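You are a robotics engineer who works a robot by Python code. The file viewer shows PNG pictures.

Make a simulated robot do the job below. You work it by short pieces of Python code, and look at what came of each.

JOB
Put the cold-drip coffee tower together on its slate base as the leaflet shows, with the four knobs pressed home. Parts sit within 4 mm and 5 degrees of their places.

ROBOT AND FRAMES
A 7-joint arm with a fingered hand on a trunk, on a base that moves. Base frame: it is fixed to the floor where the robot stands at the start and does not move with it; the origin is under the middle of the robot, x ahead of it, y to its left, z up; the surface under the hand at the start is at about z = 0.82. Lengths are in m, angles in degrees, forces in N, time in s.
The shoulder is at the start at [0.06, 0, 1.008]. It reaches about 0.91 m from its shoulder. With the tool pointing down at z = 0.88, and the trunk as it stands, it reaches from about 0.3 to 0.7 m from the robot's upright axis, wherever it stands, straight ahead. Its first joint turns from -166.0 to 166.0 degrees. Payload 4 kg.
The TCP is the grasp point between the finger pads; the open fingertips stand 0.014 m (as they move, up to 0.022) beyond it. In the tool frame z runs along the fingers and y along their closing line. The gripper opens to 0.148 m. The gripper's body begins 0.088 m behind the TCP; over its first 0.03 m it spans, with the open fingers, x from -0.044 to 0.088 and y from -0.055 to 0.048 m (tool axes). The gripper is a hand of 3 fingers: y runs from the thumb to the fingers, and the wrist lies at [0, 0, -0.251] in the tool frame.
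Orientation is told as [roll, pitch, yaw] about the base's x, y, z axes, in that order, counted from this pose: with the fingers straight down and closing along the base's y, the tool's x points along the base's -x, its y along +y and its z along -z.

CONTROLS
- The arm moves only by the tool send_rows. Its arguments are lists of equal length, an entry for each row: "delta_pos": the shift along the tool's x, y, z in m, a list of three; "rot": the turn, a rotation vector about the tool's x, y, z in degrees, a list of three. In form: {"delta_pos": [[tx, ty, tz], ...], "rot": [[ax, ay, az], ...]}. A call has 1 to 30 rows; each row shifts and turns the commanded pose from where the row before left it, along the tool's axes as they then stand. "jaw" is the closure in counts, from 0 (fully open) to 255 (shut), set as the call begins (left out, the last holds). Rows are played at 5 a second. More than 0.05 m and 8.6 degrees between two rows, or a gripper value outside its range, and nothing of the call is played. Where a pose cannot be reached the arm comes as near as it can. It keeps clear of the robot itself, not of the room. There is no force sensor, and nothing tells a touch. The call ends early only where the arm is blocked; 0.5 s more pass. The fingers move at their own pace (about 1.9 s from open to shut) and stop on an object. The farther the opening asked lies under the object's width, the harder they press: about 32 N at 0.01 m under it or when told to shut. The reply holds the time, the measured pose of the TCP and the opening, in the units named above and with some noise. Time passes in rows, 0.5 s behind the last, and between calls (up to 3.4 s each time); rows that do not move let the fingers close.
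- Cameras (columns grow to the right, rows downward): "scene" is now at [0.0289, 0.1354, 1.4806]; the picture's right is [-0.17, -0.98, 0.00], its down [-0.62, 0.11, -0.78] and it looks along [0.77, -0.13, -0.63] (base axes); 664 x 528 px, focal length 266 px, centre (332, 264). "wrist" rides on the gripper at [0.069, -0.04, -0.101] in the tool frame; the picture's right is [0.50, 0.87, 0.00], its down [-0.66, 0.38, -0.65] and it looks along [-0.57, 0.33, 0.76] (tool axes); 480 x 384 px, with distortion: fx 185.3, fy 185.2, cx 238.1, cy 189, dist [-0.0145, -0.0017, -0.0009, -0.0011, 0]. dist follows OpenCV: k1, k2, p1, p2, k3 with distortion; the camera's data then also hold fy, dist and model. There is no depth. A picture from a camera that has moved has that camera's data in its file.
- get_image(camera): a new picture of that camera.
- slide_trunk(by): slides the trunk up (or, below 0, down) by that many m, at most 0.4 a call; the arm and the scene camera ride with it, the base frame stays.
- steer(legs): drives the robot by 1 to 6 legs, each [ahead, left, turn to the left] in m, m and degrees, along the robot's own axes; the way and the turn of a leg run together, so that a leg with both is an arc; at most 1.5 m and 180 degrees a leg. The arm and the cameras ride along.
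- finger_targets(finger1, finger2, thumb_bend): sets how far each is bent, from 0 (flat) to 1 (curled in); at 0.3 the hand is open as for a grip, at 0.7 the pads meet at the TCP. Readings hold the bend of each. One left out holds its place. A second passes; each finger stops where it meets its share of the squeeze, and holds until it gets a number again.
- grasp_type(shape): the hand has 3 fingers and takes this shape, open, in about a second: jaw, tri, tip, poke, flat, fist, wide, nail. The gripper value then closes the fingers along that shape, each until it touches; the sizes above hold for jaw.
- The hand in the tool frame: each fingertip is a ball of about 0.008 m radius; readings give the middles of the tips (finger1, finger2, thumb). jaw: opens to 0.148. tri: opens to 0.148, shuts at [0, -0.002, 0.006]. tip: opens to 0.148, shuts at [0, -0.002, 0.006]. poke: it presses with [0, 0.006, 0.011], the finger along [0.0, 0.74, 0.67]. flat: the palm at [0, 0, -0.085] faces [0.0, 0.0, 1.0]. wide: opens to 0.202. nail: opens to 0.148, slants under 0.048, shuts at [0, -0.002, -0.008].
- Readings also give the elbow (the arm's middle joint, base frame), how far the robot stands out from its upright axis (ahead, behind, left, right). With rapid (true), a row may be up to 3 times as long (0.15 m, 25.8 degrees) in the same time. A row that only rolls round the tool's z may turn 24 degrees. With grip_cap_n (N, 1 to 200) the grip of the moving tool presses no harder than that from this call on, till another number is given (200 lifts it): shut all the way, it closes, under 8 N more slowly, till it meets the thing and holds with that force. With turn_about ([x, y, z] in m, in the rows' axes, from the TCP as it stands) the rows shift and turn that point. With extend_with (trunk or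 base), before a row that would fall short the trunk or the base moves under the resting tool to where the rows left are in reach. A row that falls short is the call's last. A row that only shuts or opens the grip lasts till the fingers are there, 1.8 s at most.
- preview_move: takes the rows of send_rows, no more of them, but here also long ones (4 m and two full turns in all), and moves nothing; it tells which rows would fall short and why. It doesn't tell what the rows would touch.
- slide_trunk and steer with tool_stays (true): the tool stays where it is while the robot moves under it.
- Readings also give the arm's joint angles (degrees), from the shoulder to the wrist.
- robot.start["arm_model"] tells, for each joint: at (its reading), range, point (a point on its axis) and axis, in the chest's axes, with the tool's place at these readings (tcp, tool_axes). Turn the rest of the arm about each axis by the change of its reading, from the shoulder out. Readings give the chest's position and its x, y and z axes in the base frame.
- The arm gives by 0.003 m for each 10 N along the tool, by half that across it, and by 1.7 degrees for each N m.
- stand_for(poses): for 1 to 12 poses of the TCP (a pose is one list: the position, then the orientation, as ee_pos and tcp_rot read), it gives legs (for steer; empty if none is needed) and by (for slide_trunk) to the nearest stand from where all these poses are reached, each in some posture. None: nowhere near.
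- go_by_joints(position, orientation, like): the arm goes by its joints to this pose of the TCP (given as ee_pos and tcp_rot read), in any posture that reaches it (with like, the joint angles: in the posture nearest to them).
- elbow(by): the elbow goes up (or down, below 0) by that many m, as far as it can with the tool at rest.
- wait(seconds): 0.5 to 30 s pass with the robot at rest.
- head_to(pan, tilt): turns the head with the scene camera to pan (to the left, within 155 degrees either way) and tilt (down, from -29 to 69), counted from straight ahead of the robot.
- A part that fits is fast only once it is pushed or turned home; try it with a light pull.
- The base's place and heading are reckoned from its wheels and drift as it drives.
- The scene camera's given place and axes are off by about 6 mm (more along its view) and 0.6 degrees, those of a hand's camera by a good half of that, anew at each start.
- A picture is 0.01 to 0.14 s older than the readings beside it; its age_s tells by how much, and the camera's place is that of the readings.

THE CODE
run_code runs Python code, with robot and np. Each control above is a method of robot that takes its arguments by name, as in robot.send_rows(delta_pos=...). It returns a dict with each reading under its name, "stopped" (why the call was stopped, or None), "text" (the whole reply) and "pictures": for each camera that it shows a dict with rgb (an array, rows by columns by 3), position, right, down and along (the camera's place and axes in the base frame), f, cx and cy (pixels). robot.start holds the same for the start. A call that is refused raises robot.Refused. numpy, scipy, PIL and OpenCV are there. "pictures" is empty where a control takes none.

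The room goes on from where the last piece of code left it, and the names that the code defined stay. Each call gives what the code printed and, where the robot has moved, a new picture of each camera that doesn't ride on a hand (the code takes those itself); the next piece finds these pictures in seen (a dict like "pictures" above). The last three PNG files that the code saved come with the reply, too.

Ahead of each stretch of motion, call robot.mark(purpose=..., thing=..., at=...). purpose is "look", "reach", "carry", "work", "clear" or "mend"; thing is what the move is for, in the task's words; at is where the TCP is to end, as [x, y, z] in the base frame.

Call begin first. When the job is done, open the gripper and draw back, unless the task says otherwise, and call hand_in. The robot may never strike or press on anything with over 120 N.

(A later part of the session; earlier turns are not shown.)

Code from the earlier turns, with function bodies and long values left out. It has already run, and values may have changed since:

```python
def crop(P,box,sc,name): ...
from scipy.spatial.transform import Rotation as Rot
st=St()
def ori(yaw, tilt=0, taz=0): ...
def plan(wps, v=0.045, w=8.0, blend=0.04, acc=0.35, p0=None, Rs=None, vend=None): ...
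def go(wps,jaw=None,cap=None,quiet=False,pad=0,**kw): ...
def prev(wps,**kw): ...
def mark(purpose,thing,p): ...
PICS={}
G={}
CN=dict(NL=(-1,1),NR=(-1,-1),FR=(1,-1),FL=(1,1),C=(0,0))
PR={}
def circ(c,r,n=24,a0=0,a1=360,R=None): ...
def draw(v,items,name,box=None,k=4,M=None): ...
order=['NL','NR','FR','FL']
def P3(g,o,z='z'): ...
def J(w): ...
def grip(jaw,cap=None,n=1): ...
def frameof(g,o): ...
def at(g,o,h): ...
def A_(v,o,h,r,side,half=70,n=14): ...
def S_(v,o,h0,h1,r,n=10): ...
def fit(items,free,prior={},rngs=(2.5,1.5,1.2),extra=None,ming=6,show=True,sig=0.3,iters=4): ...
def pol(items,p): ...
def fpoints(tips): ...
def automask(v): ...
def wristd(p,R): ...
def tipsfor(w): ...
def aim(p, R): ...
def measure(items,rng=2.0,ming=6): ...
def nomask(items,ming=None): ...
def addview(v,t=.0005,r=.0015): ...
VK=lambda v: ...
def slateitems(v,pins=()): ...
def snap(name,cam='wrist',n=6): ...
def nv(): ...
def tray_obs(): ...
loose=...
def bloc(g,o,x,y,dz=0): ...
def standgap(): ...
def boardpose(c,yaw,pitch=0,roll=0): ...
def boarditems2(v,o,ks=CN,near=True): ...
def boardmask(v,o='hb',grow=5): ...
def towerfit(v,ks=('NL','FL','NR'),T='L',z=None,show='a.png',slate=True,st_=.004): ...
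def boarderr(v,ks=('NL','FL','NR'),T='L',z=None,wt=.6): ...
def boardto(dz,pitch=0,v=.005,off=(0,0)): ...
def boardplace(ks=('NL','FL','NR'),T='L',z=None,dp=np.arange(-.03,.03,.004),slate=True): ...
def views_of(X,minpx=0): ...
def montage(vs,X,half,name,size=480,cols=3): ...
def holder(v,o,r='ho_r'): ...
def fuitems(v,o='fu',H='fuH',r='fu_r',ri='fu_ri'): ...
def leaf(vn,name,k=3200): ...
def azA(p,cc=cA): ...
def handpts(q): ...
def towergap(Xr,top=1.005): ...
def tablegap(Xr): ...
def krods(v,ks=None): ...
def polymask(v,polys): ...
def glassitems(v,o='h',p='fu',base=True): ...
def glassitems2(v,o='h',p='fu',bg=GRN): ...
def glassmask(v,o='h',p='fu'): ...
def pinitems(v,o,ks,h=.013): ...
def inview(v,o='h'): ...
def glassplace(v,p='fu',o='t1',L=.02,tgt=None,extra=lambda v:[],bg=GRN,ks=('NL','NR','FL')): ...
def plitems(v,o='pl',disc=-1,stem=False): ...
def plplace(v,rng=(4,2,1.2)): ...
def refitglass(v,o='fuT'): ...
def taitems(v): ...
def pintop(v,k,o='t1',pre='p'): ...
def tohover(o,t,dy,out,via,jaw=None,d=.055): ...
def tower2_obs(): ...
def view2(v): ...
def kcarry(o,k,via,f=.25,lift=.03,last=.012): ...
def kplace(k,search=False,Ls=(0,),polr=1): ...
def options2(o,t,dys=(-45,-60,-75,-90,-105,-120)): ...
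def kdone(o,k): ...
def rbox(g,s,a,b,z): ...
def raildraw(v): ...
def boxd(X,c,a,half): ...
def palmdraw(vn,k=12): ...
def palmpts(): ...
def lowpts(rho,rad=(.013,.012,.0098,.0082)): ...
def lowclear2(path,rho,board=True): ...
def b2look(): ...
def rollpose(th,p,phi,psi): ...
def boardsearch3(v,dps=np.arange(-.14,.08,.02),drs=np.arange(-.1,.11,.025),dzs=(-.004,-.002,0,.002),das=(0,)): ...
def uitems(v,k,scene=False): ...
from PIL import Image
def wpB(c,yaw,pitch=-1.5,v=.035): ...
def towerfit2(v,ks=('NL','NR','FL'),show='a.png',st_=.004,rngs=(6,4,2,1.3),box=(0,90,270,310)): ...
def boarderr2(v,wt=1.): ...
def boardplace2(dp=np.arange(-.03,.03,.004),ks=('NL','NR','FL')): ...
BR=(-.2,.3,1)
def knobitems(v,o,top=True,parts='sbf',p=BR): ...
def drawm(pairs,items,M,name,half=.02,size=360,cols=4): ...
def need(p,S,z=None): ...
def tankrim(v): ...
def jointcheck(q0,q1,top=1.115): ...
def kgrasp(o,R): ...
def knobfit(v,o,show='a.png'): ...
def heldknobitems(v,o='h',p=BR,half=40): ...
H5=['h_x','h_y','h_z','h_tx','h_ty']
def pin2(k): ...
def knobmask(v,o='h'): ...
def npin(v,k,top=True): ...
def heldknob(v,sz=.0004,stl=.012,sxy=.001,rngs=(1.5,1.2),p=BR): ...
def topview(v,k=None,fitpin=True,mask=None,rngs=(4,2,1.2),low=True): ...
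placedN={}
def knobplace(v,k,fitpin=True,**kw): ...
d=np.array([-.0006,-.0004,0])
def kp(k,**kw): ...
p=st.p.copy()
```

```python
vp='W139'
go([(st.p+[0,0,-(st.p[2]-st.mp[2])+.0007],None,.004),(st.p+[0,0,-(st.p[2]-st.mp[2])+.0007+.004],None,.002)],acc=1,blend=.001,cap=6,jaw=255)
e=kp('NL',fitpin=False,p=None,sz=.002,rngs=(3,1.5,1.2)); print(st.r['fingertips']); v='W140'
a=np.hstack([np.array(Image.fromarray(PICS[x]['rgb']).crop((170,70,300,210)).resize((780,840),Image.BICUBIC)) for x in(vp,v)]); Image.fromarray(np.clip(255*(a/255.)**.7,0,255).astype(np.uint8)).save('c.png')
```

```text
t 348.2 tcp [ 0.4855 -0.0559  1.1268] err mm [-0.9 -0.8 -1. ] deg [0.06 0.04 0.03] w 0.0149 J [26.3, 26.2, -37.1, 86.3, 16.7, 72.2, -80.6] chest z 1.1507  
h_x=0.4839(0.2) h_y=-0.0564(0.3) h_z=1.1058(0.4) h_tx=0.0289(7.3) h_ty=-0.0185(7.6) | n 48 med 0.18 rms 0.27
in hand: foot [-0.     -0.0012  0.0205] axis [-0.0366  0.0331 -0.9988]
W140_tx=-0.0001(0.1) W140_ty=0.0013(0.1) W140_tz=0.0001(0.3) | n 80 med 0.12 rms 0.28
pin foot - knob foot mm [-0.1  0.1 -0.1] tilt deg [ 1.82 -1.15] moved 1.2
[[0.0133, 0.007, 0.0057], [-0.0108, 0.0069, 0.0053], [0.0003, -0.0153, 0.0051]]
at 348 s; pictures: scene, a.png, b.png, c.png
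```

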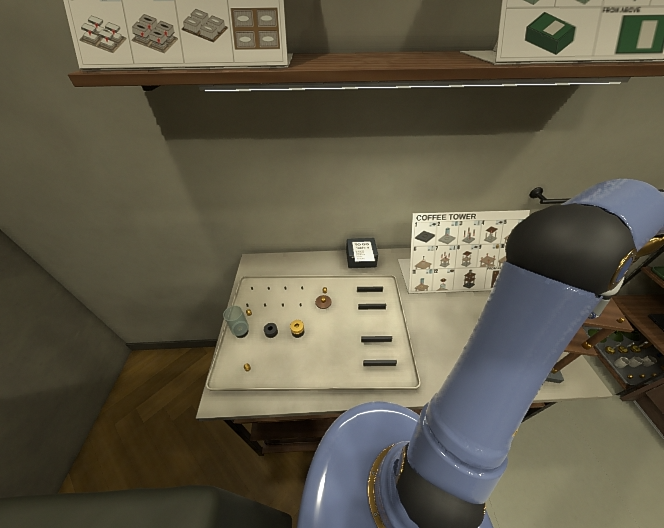

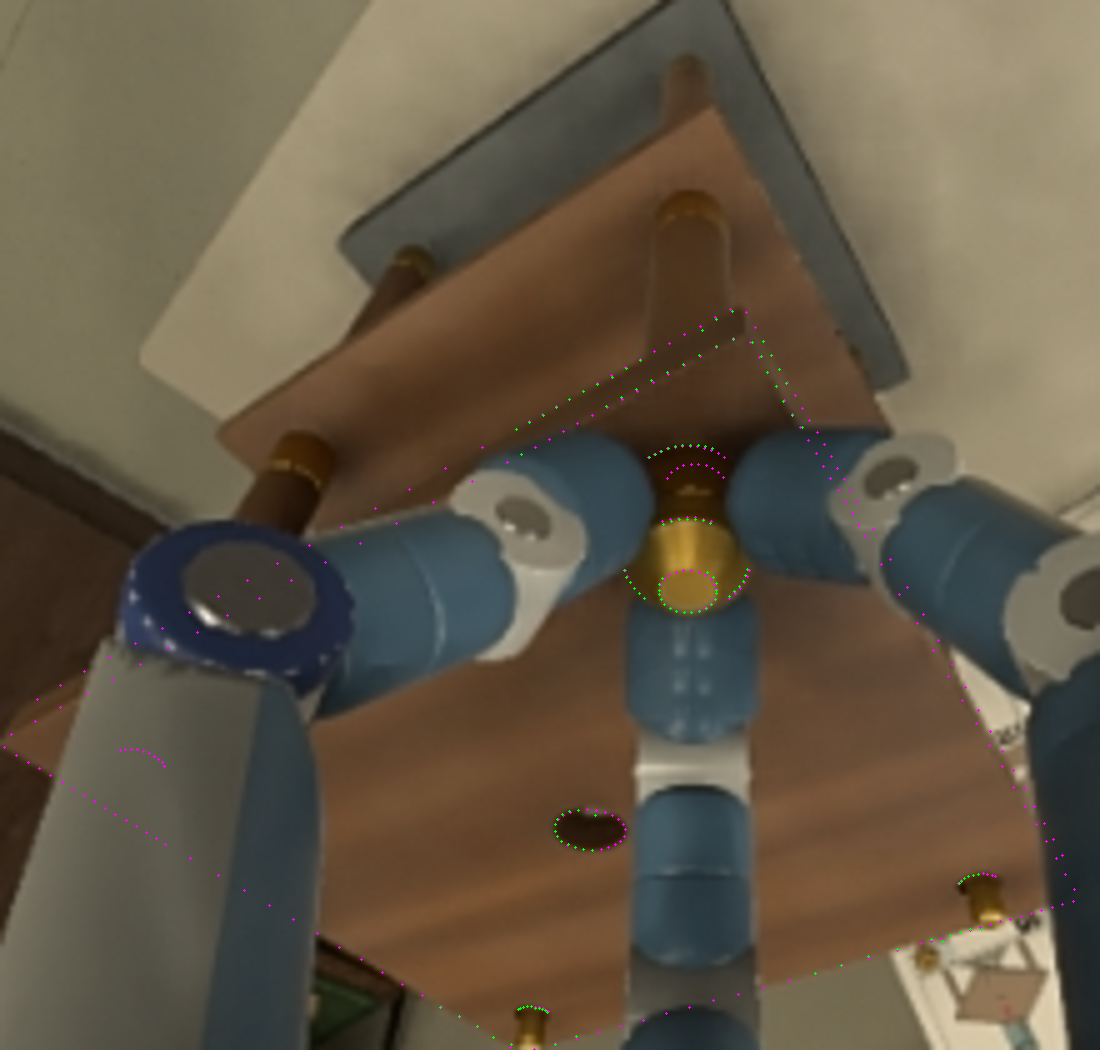

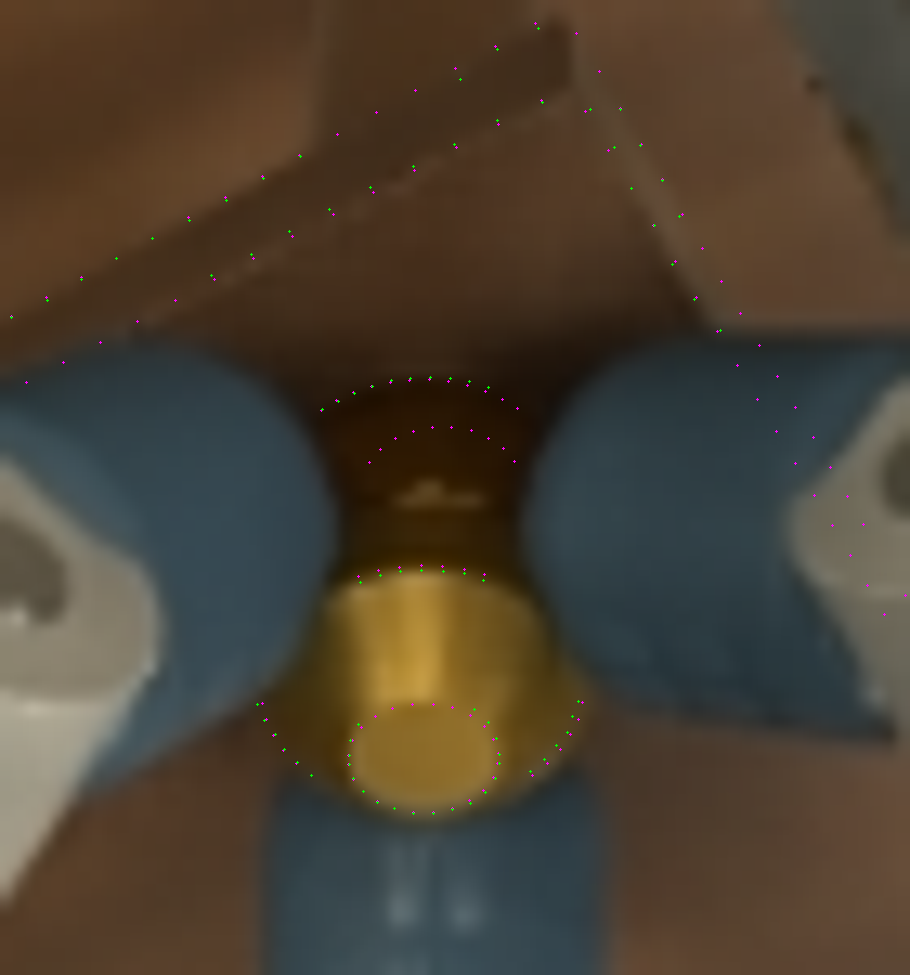

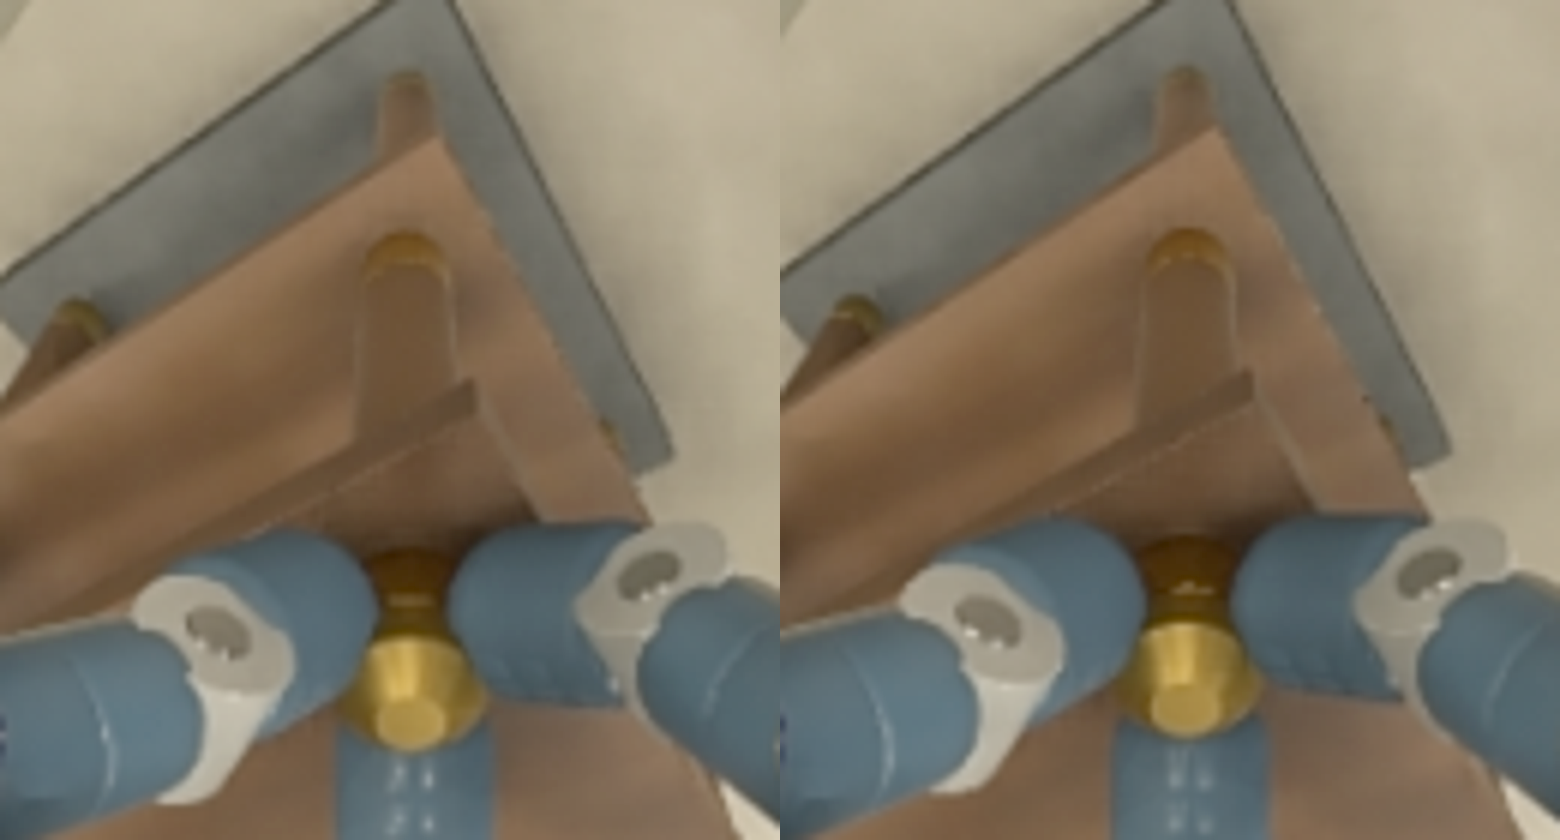

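```python
go([(st.p+[0,0,.003],None,.0015)],acc=1)
e=kp('NL',fitpin=False,p=None,sz=.002,rngs=(3,1.5,1.2)); print(st.r['fingertips']); v='W141'
a=np.hstack([np.array(Image.fromarray(PICS[x]['rgb']).crop((170,70,300,210)).resize((780,840),Image.BICUBIC)) for x in('W140',v)]); Image.fromarray(np.clip(255*(a/255.)**.7,0,255).astype(np.uint8)).save('c.png')
```

```text
t 349.1 tcp [ 0.4846 -0.0543  1.1285] err mm [-1.8  0.7 -2.3] deg [ 0.09 -0.06  0.03] w 0.0151 J [26.3, 26.0, -37.1, 86.2, 16.6, 72.5, -80.5] chest z 1.1508  
h_x=0.4844(0.2) h_y=-0.0555(0.3) h_z=1.1080(0.4) h_tx=0.0265(7.6) h_ty=-0.0216(7.8) | n 49 med 0.21 rms 0.33
in hand: foot [-0.     -0.001   0.0206] axis [-0.039   0.0311 -0.9988]
W141_tx=-0.0009(0.1) W141_ty=0.0011(0.1) W141_tz=-0.0013(0.4) | n 79 med 0.13 rms 0.25
pin foot - knob foot mm [ 0.2 -0.4 -1. ] tilt deg [ 1.51 -0.86] moved 1.3
[[0.0124, 0.008, 0.0063], [-0.0125, 0.0064, 0.0055], [0.0003, -0.0153, 0.0051]]
at 349 s; pictures: scene, a.png, b.png, c.png
```

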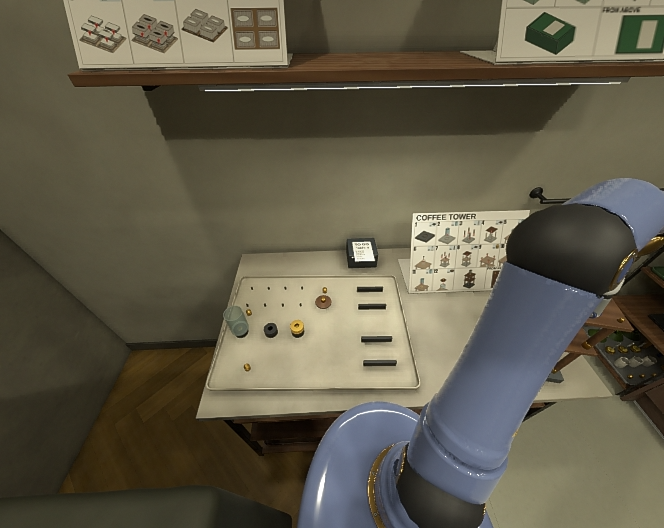

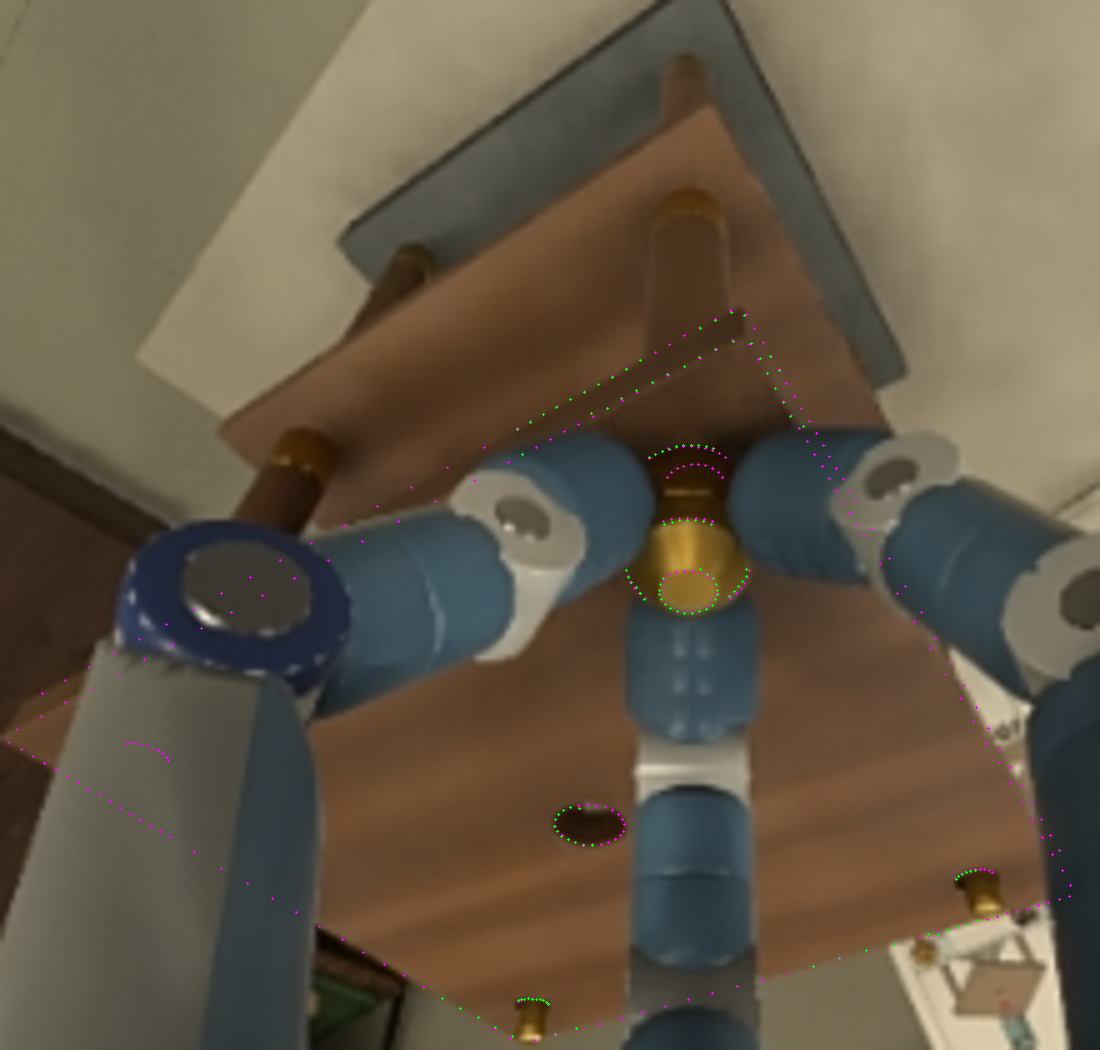

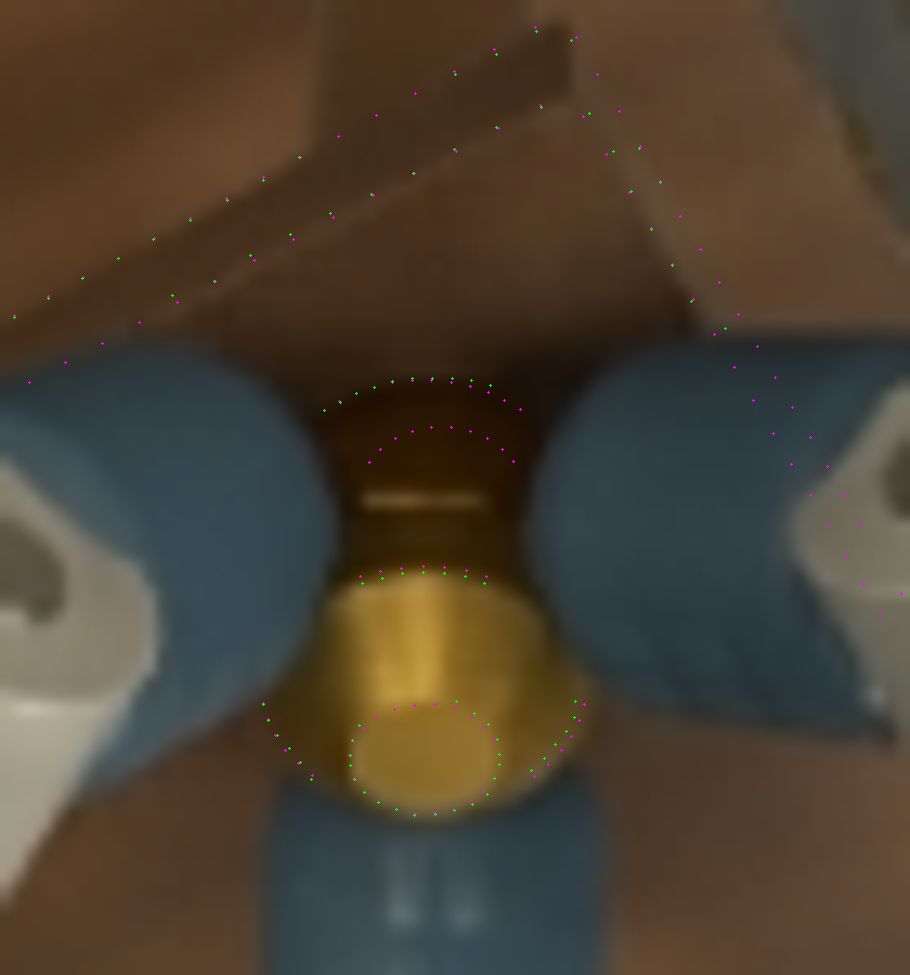

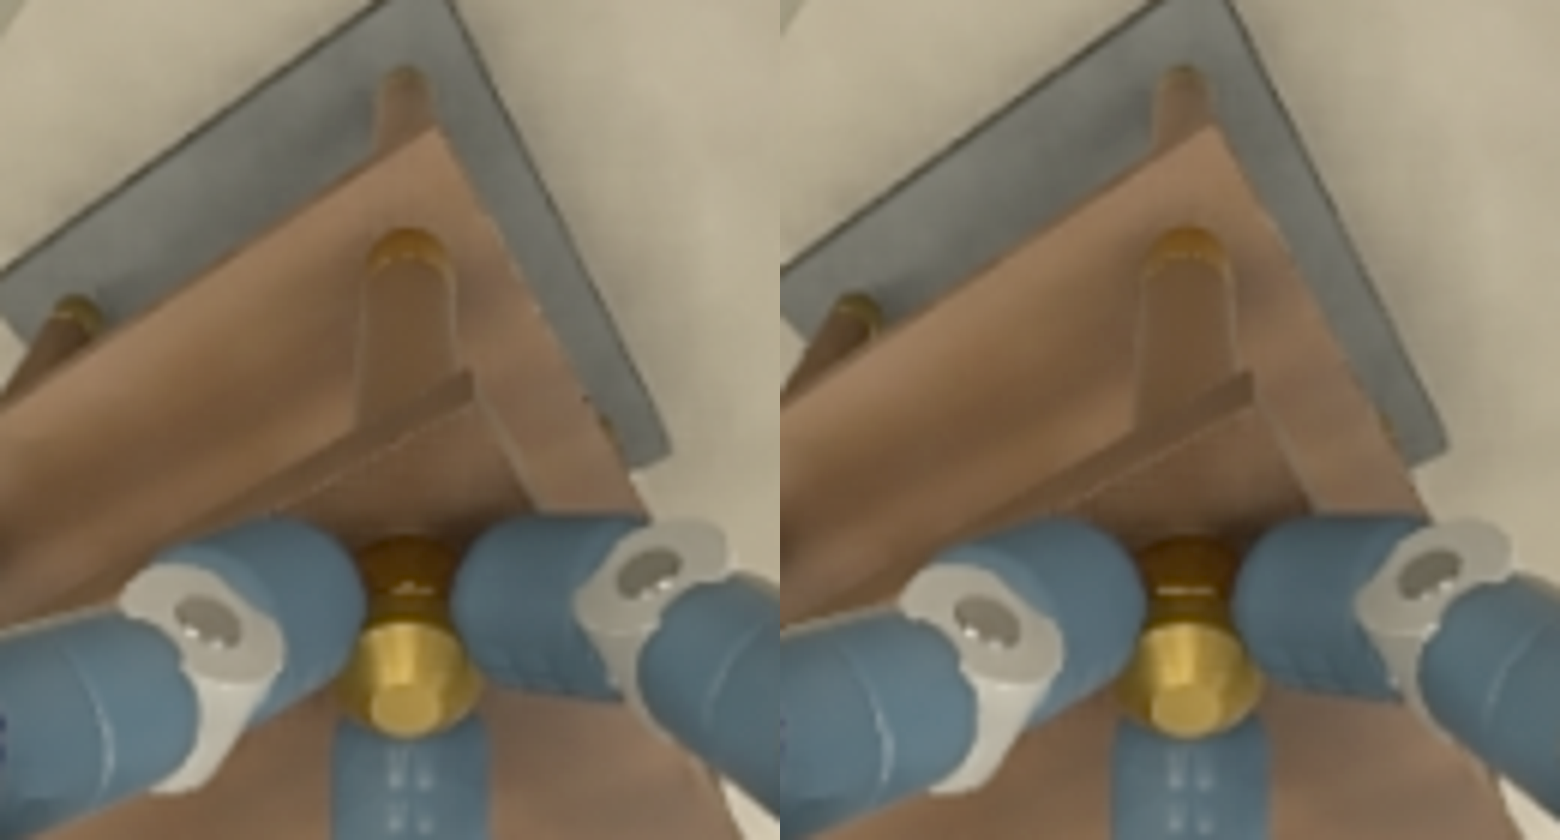

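```python
def pulltest(v,k,show='a.png'):
    for key in VK(v): G.pop(key,None)
    P=PICS[v]; automask(v); m0=P['mask'].copy()
    st.hp,st.ha=st.hp0.copy(),st.ha0.copy(); heldknob(v,sz=.001,rngs=(3,1.5,1.2),p=None); mk=knobmask(v)
    low=pol(boarditems2(v,'t1',ks=()),None)
    P['mask']=mk|boardmask(v,'t2',7); addview(v,.002,.003); fit(low,VK(v),PR,rngs=(3,2),show=False,ming=4)
    Ms=measure(low,1.2,4); P['mask']=mk|boardmask(v,'t2',7)|boardmask(v,'t1',5); sl=slateitems(v); P['mask']=mk|boardmask(v,'t2',7)
    M=fit(low+sl,VK(v),PR,rngs=(1.5,1.2),show=False,ming=4); inview(v)
    for a in('x','y','z','a','tx','ty'): G['tt_'+a]=G['t2_'+a]
    P['mask']=mk; it=boarditems2(v,'tt',ks=('C',))+pinitems(v,'tt',[x for x in order if x not in placedN and x!=k])
    M+=fit(it,['tt_'+a for a in('x','y','z','a','tx','ty')],{'tt_x':(G['t2_x'],.0005),'tt_y':(G['t2_y'],.0005),'tt_a':(G['t2_a'],.005)},rngs=(3,2,1.2),ming=3,show=False)
    P['mask']=m0; c=bloc(G,'tt',CN[k][0]*.066,CN[k][1]*.066)
    print('board corner up %.1f mm, knob up %.1f mm'%((c[2]-G['t2_z'])*1e3,(G['h_z']-G['t2_z'])*1e3),'corners',[round((bloc(G,'tt',CN[x][0]*.066,CN[x][1]*.066)[2]-G['t2_z'])*1e3,1) for x in order],order)
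    if show: draw(v,low+sl+it,show,(90,50,330,290),4,M)
for v_ in('W137','W139','W140','W141'): pulltest(v_,'NL')
```

```text
h_x=0.4850(0.2) h_y=-0.0565(0.3) h_z=1.1078(0.4) h_tx=0.0238(7.8) h_ty=-0.0237(8.3) | n 44 med 0.21 rms 0.31
in hand: foot [-0.0005 -0.0013  0.0203] axis [-0.0359  0.0209 -0.9991]
board corner up -0.7 mm, knob up 1.7 mm corners [np.float64(-0.7), np.float64(-0.2), np.float64(0.1), np.float64(-0.4)] ['NL', 'NR', 'FR', 'FL']
h_x=0.4846(0.2) h_y=-0.0555(0.2) h_z=1.1044(0.4) h_tx=0.0357(7.4) h_ty=-0.0122(7.4) | n 50 med 0.16 rms 0.32
in hand: foot [-0.0002 -0.0004  0.0187] axis [-0.0344  0.0355 -0.9988]
board corner up -1.2 mm, knob up -0.7 mm corners [np.float64(-1.2), np.float64(-1.0), np.float64(-0.3), np.float64(-0.4)] ['NL', 'NR', 'FR', 'FL']
h_x=0.4838(0.2) h_y=-0.0563(0.2) h_z=1.1060(0.4) h_tx=0.0270(7.3) h_ty=-0.0178(7.6) | n 48 med 0.16 rms 0.27
in hand: foot [ 0.0001 -0.0012  0.0203] axis [-0.0354  0.0314 -0.9989]
board corner up -0.5 mm, knob up 0.0 mm corners [np.float64(-0.5), np.float64(-0.1), np.float64(0.2), np.float64(-0.2)] ['NL', 'NR', 'FR', 'FL']
h_x=0.4842(0.2) h_y=-0.0553(0.3) h_z=1.1083(0.4) h_tx=0.0235(7.6) h_ty=-0.0211(7.7) | n 49 med 0.21 rms 0.34
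in hand: foot [ 0.0002 -0.0011  0.0203] axis [-0.0377  0.0283 -0.9989]
board corner up 2.2 mm, knob up 2.7 mm corners [np.float64(2.2), np.float64(1.4), np.float64(0.5), np.float64(1.3)] ['NL', 'NR', 'FR', 'FL']
at 349 s; pictures: a.png
```

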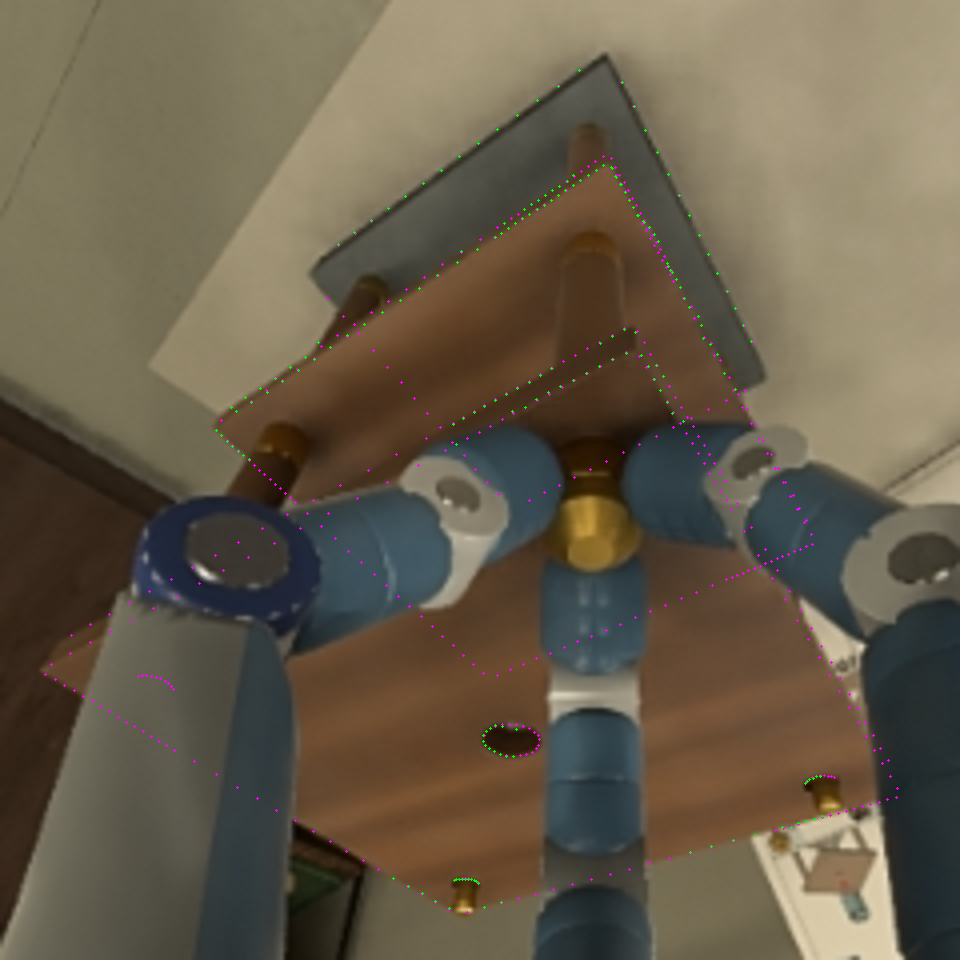

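```python
def bodypts():
    a=np.radians(np.arange(0,360,10)); out=[]
    for z,r in((-.088,.025),(-.094,.044),(-.10,.048),(-.115,.048),(-.136,.05)): out+=[[r*np.cos(t),r*np.sin(t),z,0] for t in a]
    return np.array(out)
BP=bodypts()
def gaps(p,R,w,obs,pts=None):
    fp=np.vstack([fpoints(tipsfor(w)),[[0.069,-0.04,-0.115,0.024]],BP]) if pts is None else pts; X=p+fp[:,:3]@R.T; out={}
    for n,b,h,r in obs:
        dr=np.hypot(X[:,0]-b[0],X[:,1]-b[1])-r; dz=np.maximum(X[:,2]-b[2]-h,b[2]-X[:,2]); d=np.where((dr<0)&(dz<0),np.maximum(dr,dz),np.hypot(np.maximum(dr,0),np.maximum(dz,0)))-fp[:,3]; out[n]=d.min()
    return out
loose['tank']=([G['ta_x'],G['ta_y'],.8245],.1132,.029)
res=[]
for tilt in np.arange(4,17,1.):
  for taz in range(30,150,5):
    for yaw in range(-60,121,10):
        R=ori(yaw,tilt,taz); pg=kgrasp('k3',R)
        if wristd(pg,R)>.651: continue
        gp=gaps(pg,R,.034,tray_obs()); res.append((tilt,taz,yaw,round(gp['tank']*1e3,1),round(gp['peg3']*1e3,1),round(wristd(pg,R),3)))
for t in np.arange(4,17,1.):
    c_=[r for r in res if r[0]==t and r[4]>2]
    if c_: print(sorted(c_,key=lambda r:-r[3])[:4])
```

```text
[(np.float64(5.0), 50, 70, np.float64(-0.5), np.float64(9.5), np.float64(0.651)), (np.float64(5.0), 50, 80, np.float64(-0.5), np.float64(5.2), np.float64(0.651)), (np.float64(5.0), 50, 60, np.float64(-0.6), np.float64(13.9), np.float64(0.651)), (np.float64(5.0), 45, 60, np.float64(-1.2), np.float64(13.9), np.float64(0.65))]
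[(np.float64(6.0), 70, 60, np.float64(2.0), np.float64(13.8), np.float64(0.65)), (np.float64(6.0), 70, 70, np.float64(2.0), np.float64(9.4), np.float64(0.65)), (np.float64(6.0), 70, 80, np.float64(2.0), np.float64(5.1), np.float64(0.65)), (np.float64(6.0), 65, 60, np.float64(1.1), np.float64(13.8), np.float64(0.649))]
[(np.float64(7.0), 80, 70, np.float64(4.0), np.float64(9.3), np.float64(0.65)), (np.float64(7.0), 80, 80, np.float64(4.0), np.float64(5.0), np.float64(0.65)), (np.float64(7.0), 80, 60, np.float64(3.9), np.float64(13.8), np.float64(0.65)), (np.float64(7.0), 75, 60, np.float64(2.9), np.float64(13.8), np.float64(0.648))]
[(np.float64(8.0), 85, 60, np.float64(5.4), np.float64(13.7), np.float64(0.649)), (np.float64(8.0), 85, 70, np.float64(5.4), np.float64(9.3), np.float64(0.649)), (np.float64(8.0), 85, 80, np.float64(5.4), np.float64(4.9), np.float64(0.649)), (np.float64(8.0), 80, 60, np.float64(4.2), np.float64(13.7), np.float64(0.646))]
[(np.float64(9.0), 90, 60, np.float64(7.2), np.float64(13.7), np.float64(0.649)), (np.float64(9.0), 90, 70, np.float64(7.2), np.float64(9.2), np.float64(0.649)), (np.float64(9.0), 90, 80, np.float64(7.2), np.float64(4.9), np.float64(0.649)), (np.float64(9.0), 85, 70, np.float64(5.9), np.float64(9.2), np.float64(0.646))]
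[(np.float64(10.0), 95, 70, np.float64(9.2), np.float64(9.2), np.float64(0.649)), (np.float64(10.0), 95, 80, np.float64(9.2), np.float64(4.8), np.float64(0.65)), (np.float64(10.0), 95, 60, np.float64(9.1), np.float64(13.6), np.float64(0.649)), (np.float64(10.0), 90, 70, np.float64(7.8), np.float64(9.2), np.float64(0.646))]
[(np.float64(11.0), 100, 60, np.float64(11.3), np.float64(13.6), np.float64(0.651)), (np.float64(11.0), 95, 60, np.float64(9.8), np.float64(13.6), np.float64(0.647)), (np.float64(11.0), 95, 70, np.float64(9.8), np.float64(9.1), np.float64(0.647)), (np.float64(11.0), 95, 80, np.float64(9.8), np.float64(4.8), np.float64(0.647))]
[(np.float64(12.0), 100, 60, np.float64(12.2), np.float64(13.5), np.float64(0.649)), (np.float64(12.0), 100, 70, np.float64(12.2), np.float64(9.1), np.float64(0.649)), (np.float64(12.0), 100, 80, np.float64(12.2), np.float64(4.8), np.float64(0.65)), (np.float64(12.0), 95, 60, np.float64(10.5), np.float64(13.6), np.float64(0.645))]
[(np.float64(13.0), 100, 60, np.float64(13.2), np.float64(13.5), np.float64(0.648)), (np.float64(13.0), 100, 70, np.float64(13.2), np.float64(9.0), np.float64(0.648)), (np.float64(13.0), 100, 80, np.float64(13.2), np.float64(4.8), np.float64(0.648)), (np.float64(13.0), 95, 60, np.float64(11.3), np.float64(13.5), np.float64(0.643))]
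[(np.float64(14.0), 105, 60, np.float64(14.7), np.float64(13.4), np.float64(0.651)), (np.float64(14.0), 100, 60, np.float64(14.2), np.float64(13.4), np.float64(0.646)), (np.float64(14.0), 100, 70, np.float64(14.2), np.float64(9.0), np.float64(0.646)), (np.float64(14.0), 100, 80, np.float64(14.2), np.float64(4.7), np.float64(0.646))]
[(np.float64(15.0), 105, 70, np.float64(17.3), np.float64(8.9), np.float64(0.65)), (np.float64(15.0), 105, 80, np.float64(17.2), np.float64(4.7), np.float64(0.65)), (np.float64(15.0), 100, 70, np.float64(15.2), np.float64(9.0), np.float64(0.644)), (np.float64(15.0), 100, 80, np.float64(15.2), np.float64(4.7), np.float64(0.645))]
[(np.float64(16.0), 105, 70, np.float64(18.5), np.float64(8.9), np.float64(0.649)), (np.float64(16.0), 105, 80, np.float64(18.4), np.float64(4.6), np.float64(0.649)), (np.float64(16.0), 100, 70, np.float64(16.3), np.float64(8.9), np.float64(0.643)), (np.float64(16.0), 100, 80, np.float64(16.3), np.float64(4.7), np.float64(0.643))]
at 349 s; pictures: none, as the robot has not moved
```

```python
go([(st.p+[0,0,-.0055],None,.003)],acc=1)
placedN['NL']='k2'
mark('clear','knob',st.p+[0,0,.035])
grip(J(.036))
o='k3'; R=ori(65,10,94); pg=kgrasp(o,R); ph=pg+[0,0,.036]+.004*np.array([.3,-1,0])
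def blendR(Ra,Rb,s): return Rot.from_rotvec(Rot.from_matrix(Rb@Ra.T).as_rotvec()*s).as_matrix()@Ra
wps=[(st.p+[0,0,.035],None,.018),(np.array([.55,.14,1.17]),blendR(st.R,R,.25)),(np.array([.70,.62,1.01]),blendR(st.R,R,.92)),(ph+[.003,-.012,.045],R),(ph,R,.015)]
path=plan(wps,blend=.03); print(len(path),max(wristd(p,R_) for p,R_ in path),[round(gaps(p,R_,.036,tray_obs())['tank']*1e3) for p,R_ in path[-12:]], Rot.from_matrix(R@st.R.T).as_rotvec(degrees=True))
r_=prev(wps,blend=.03)
```

```text
t 349.7 tcp [ 0.4851 -0.0567  1.1255] err mm [-1.3 -1.6  0.2] deg [ 0.09 -0.06  0.03] w 0.0152 J [26.3, 26.2, -37.0, 86.5, 16.7, 72.0, -80.6] chest z 1.1509  
t 351.1 tcp [ 0.4845 -0.0564  1.1251] err mm [-1.9 -1.3 -0.2] deg [ 0.09 -0.06  0.03] w 0.0344 J [26.3, 26.3, -37.0, 86.5, 16.7, 71.9, -80.6] chest z 1.1508  
  tips [[0.022, 0.0129, 0.0065], [-0.022, 0.013, 0.0067], [-0.0004, -0.0266, 0.0059]] centre [-0.     -0.0007  0.0064] rho 0.0259 [0.6, 0.6, 0.61]
27 0.6449753501180493 [252, 210, 170, 133, 97, 63, 40, 32, 27, 23, 21, 19] [  4.5751 -10.797  139.536 ]
27 rows: every row is in reach
fingertips at the last pose, as now bent (base frame): [[0.914, 0.418, 0.871], [0.946, 0.448, 0.877], [0.957, 0.405, 0.871]]
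at 351 s; pictures: scene
```

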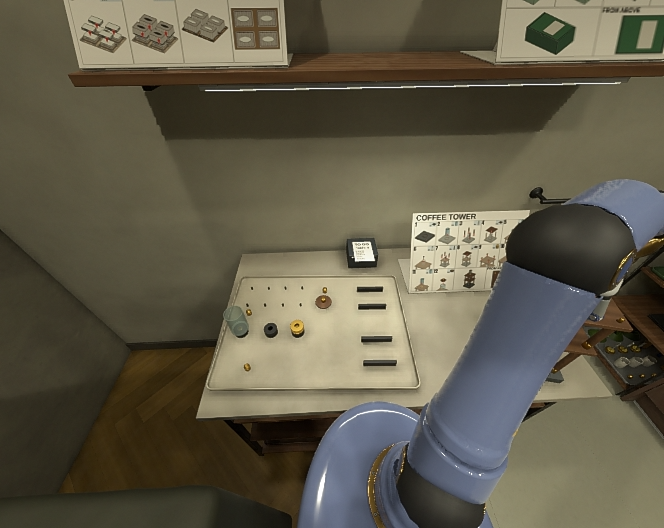

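```python
v=nv(); snap(v); vseat=v
wps[0]=(st.p+[0,0,.04],None,.018)
mark('reach','knob',pg)
go(wps,blend=.025,cap=10)
v=nv(); snap(v); print(vseat,v); knobfit(v,'k3'); crop(PICS[vseat],(150,80,330,240),5,'b.png')
```

```text
t 356.8 tcp [0.7185 0.7425 0.8788] err mm [-0.9  0.6  0. ] deg [0.14 0.39 0.15] w 0.0348 J [-32.6, 73.0, 6.8, 39.1, 2.7, 63.2, -121.9] chest z 1.1498  
W142 W143
knob [0.7161 0.7461 0.8245] moved [-1.2 -1.3  0. ] knob foot - tips centre mm [ -2.6   3.9 -48.2] rho 0.0259
at 357 s; pictures: scene, a.png, b.png
```

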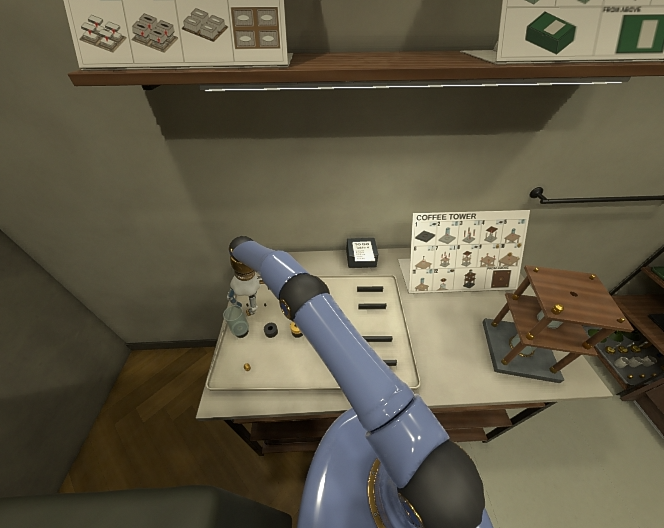

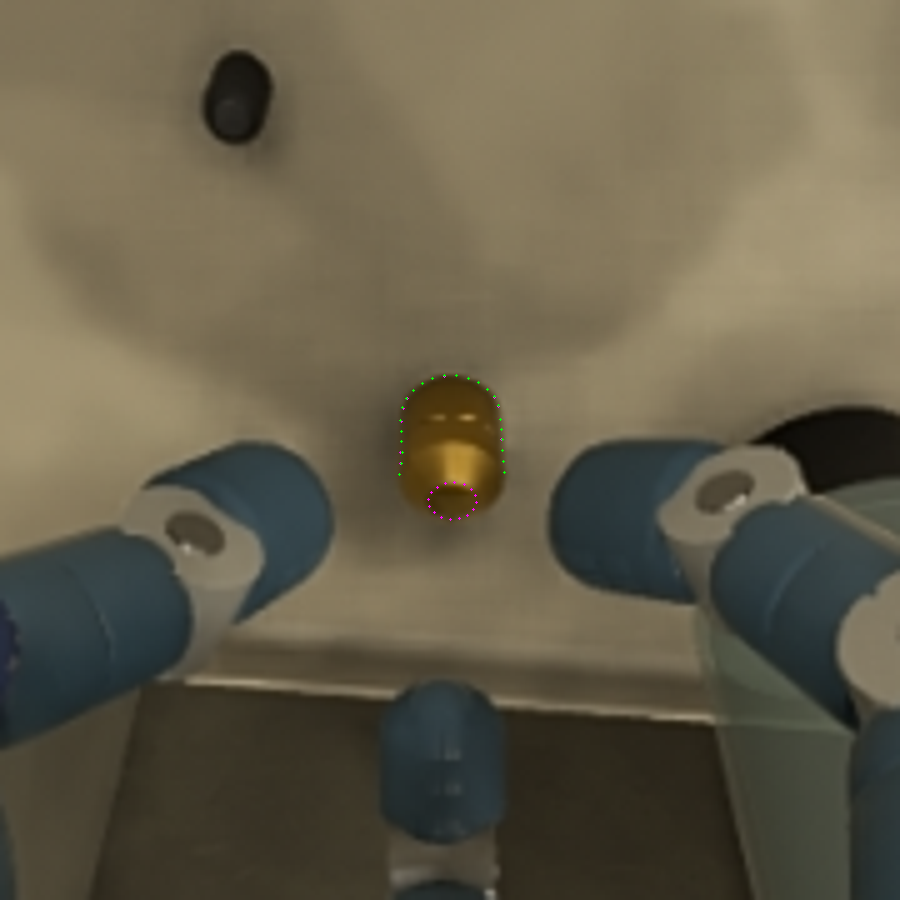

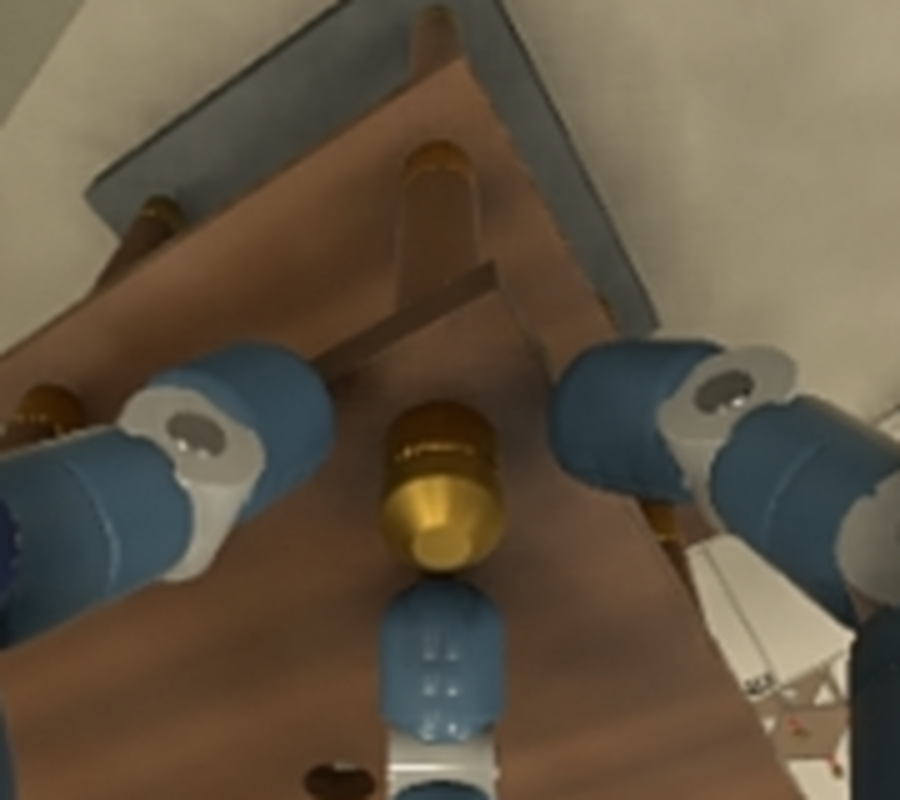

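```python
pg=kgrasp('k3',R)+[0,0,.0003]; p,Rr=aim(pg,R); print(wristd(p,Rr),{k:round(x*1e3) for k,x in gaps(pg,R,.035,tray_obs()).items() if x<.03})
go([(p,Rr,.012)],acc=.5)
v=nv(); snap(v); print(v); knobfit(v,'k3')
```

```text
0.6469963385893533 {'tank': 9, 'peg2': 23, 'peg3': 13}
t 358.4 tcp [0.7149 0.7457 0.8422] err mm [-3.4  0.5 -0.7] deg [0.19 0.67 0.22] w 0.0348 J [-32.9, 76.5, 7.0, 38.4, 2.4, 60.3, -121.9] chest z 1.1498  
W144
knob [0.7157 0.7459 0.8245] moved [-0.3 -0.2  0. ] knob foot - tips centre mm [  0.9   0.  -11.5] rho 0.0259
at 358 s; pictures: scene, a.png
```

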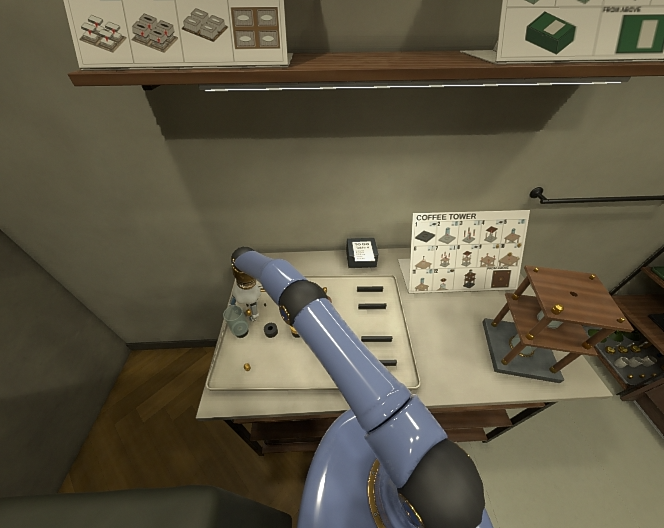

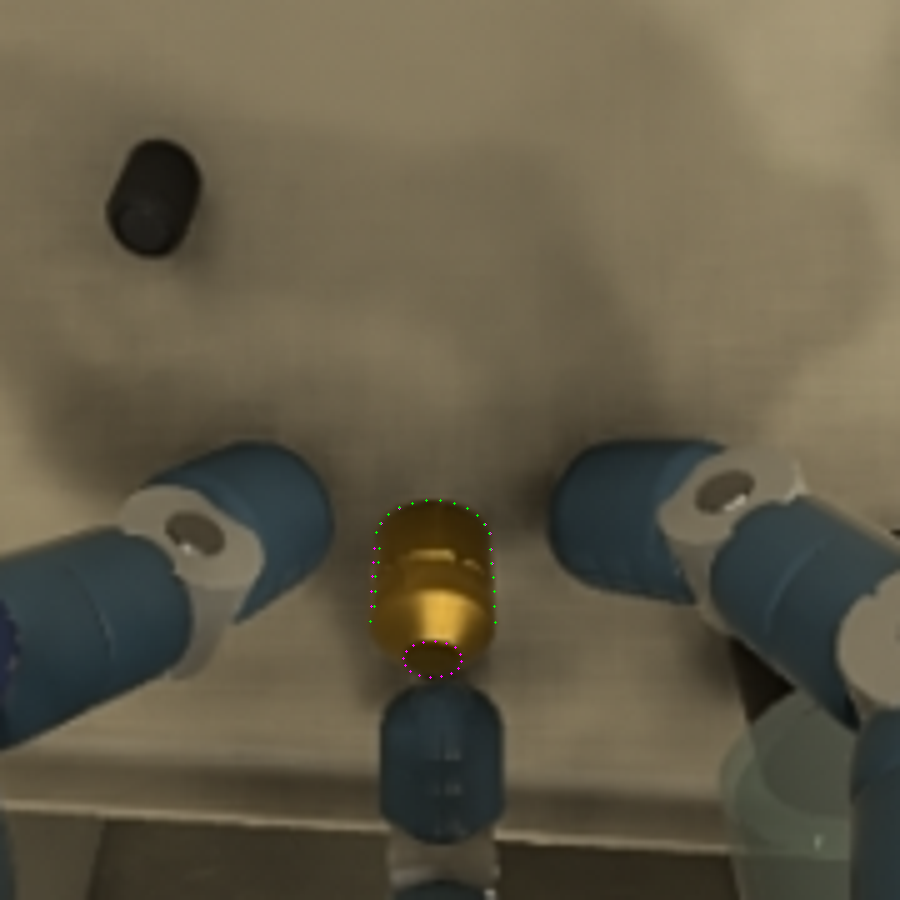

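```python
G['kc']=.0175
def heldknobitems(v,o='h',p=BR,half=40):
    it=pol(A_(v,o,0.,'kr','near',half,12),p)+A_(v,o,'kt','kq','near',85,12)+A_(v,o,'kt','kq','far',85,12)+pol(A_(v,o,'kc','kr','near',22,7),(-1,-.8,-.3))
    it+=pol([(v,lambda g,c,a=a:circ(at(g,o,'kh'),g['kr'],6,np.degrees(np.arctan2((c-P3(g,o))[1],(c-P3(g,o))[0]))+a-20,np.degrees(np.arctan2((c-P3(g,o))[1],(c-P3(g,o))[0]))+a+20,frameof(g,o))) for a in(115,-115)],(-.6,0,1))
    return nomask(it,2.5)
# calibrate the cone edge on upright knobs
for vv,oo in(('W133','k2'),('W144','k3'),('W142','nNL')):
    for a in('x','y','z','tx','ty'): G['c_'+a]=G[oo+'_'+a]
    g0=dict(G); it=heldknobitems(vv,'c',p=None,half=70)[:4]+nomask(S_(vv,'c',.001,'kh','kr',6),2.5); fit(it,['c_x','c_y'],{},rngs=(3,2),ming=2.5,show=False); fit(it,['c_x','c_y','kc','kt','kq'],{},rngs=(1.5,1.2),ming=2.5); G.update({k:g0[k] for k in('kc','kt','kq')})
grip(255,cap=10,n=2)
v=nv(); snap(v); print(v)
def gripfit(v,o):
    for a in('x','y','z','tx','ty'): G['h_'+a]=G[o+'_'+a]
    it=heldknobitems(v); fit(it,['h_x','h_y'],{},rngs=(3,1.5,1.2),ming=2.5); g0={k:G[k] for k in H5}
    M=fit(it,H5,{'h_z':(G['ty_z'],.0003),'h_tx':(0,.03),'h_ty':(0,.03)},rngs=(1.5,1.2),ming=2.5); draw(v,it,'a.png',(205,145,275,215),13,M); return g0
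g0=gripfit(v,'k3')
```

```text
c_x=0.7171(0.1) c_y=0.6623(0.1) kc=0.0185(0.2) kt=0.0226(0.1) kq=0.0039(0.1) | n 50 med 0.14 rms 0.28
c_x=0.7158(0.0) c_y=0.7459(0.1) kc=0.0179(0.1) kt=0.0221(0.1) kq=0.0039(0.1) | n 51 med 0.07 rms 0.31
c_x=0.4846(0.1) c_y=-0.0564(0.1) kc=0.0185(0.2) kt=0.0230(0.2) kq=0.0040(0.1) | n 48 med 0.10 rms 0.21
t 359.7 tcp [0.7148 0.7457 0.8419] err mm [-3.5  0.5 -1. ] deg [0.19 0.67 0.22] w 0.0141 J [-33.0, 76.6, 7.0, 38.4, 2.4, 60.3, -121.9] chest z 1.1498  
  tips [[0.0115, 0.0066, 0.0064], [-0.0119, 0.0067, 0.0056], [0.0006, -0.0146, 0.0065]] centre [-0.0002 -0.0008  0.0062] rho 0.0139 [0.67, 0.67, 0.66]
W145
h_x=0.7155(0.1) h_y=0.7459(0.1) | n 55 med 0.21 rms 0.27
h_x=0.7154(0.2) h_y=0.7463(0.2) h_z=0.8239(0.2) h_tx=0.0031(8.9) h_ty=0.0076(6.7) | n 54 med 0.17 rms 0.22
at 360 s; pictures: scene, a.png
```

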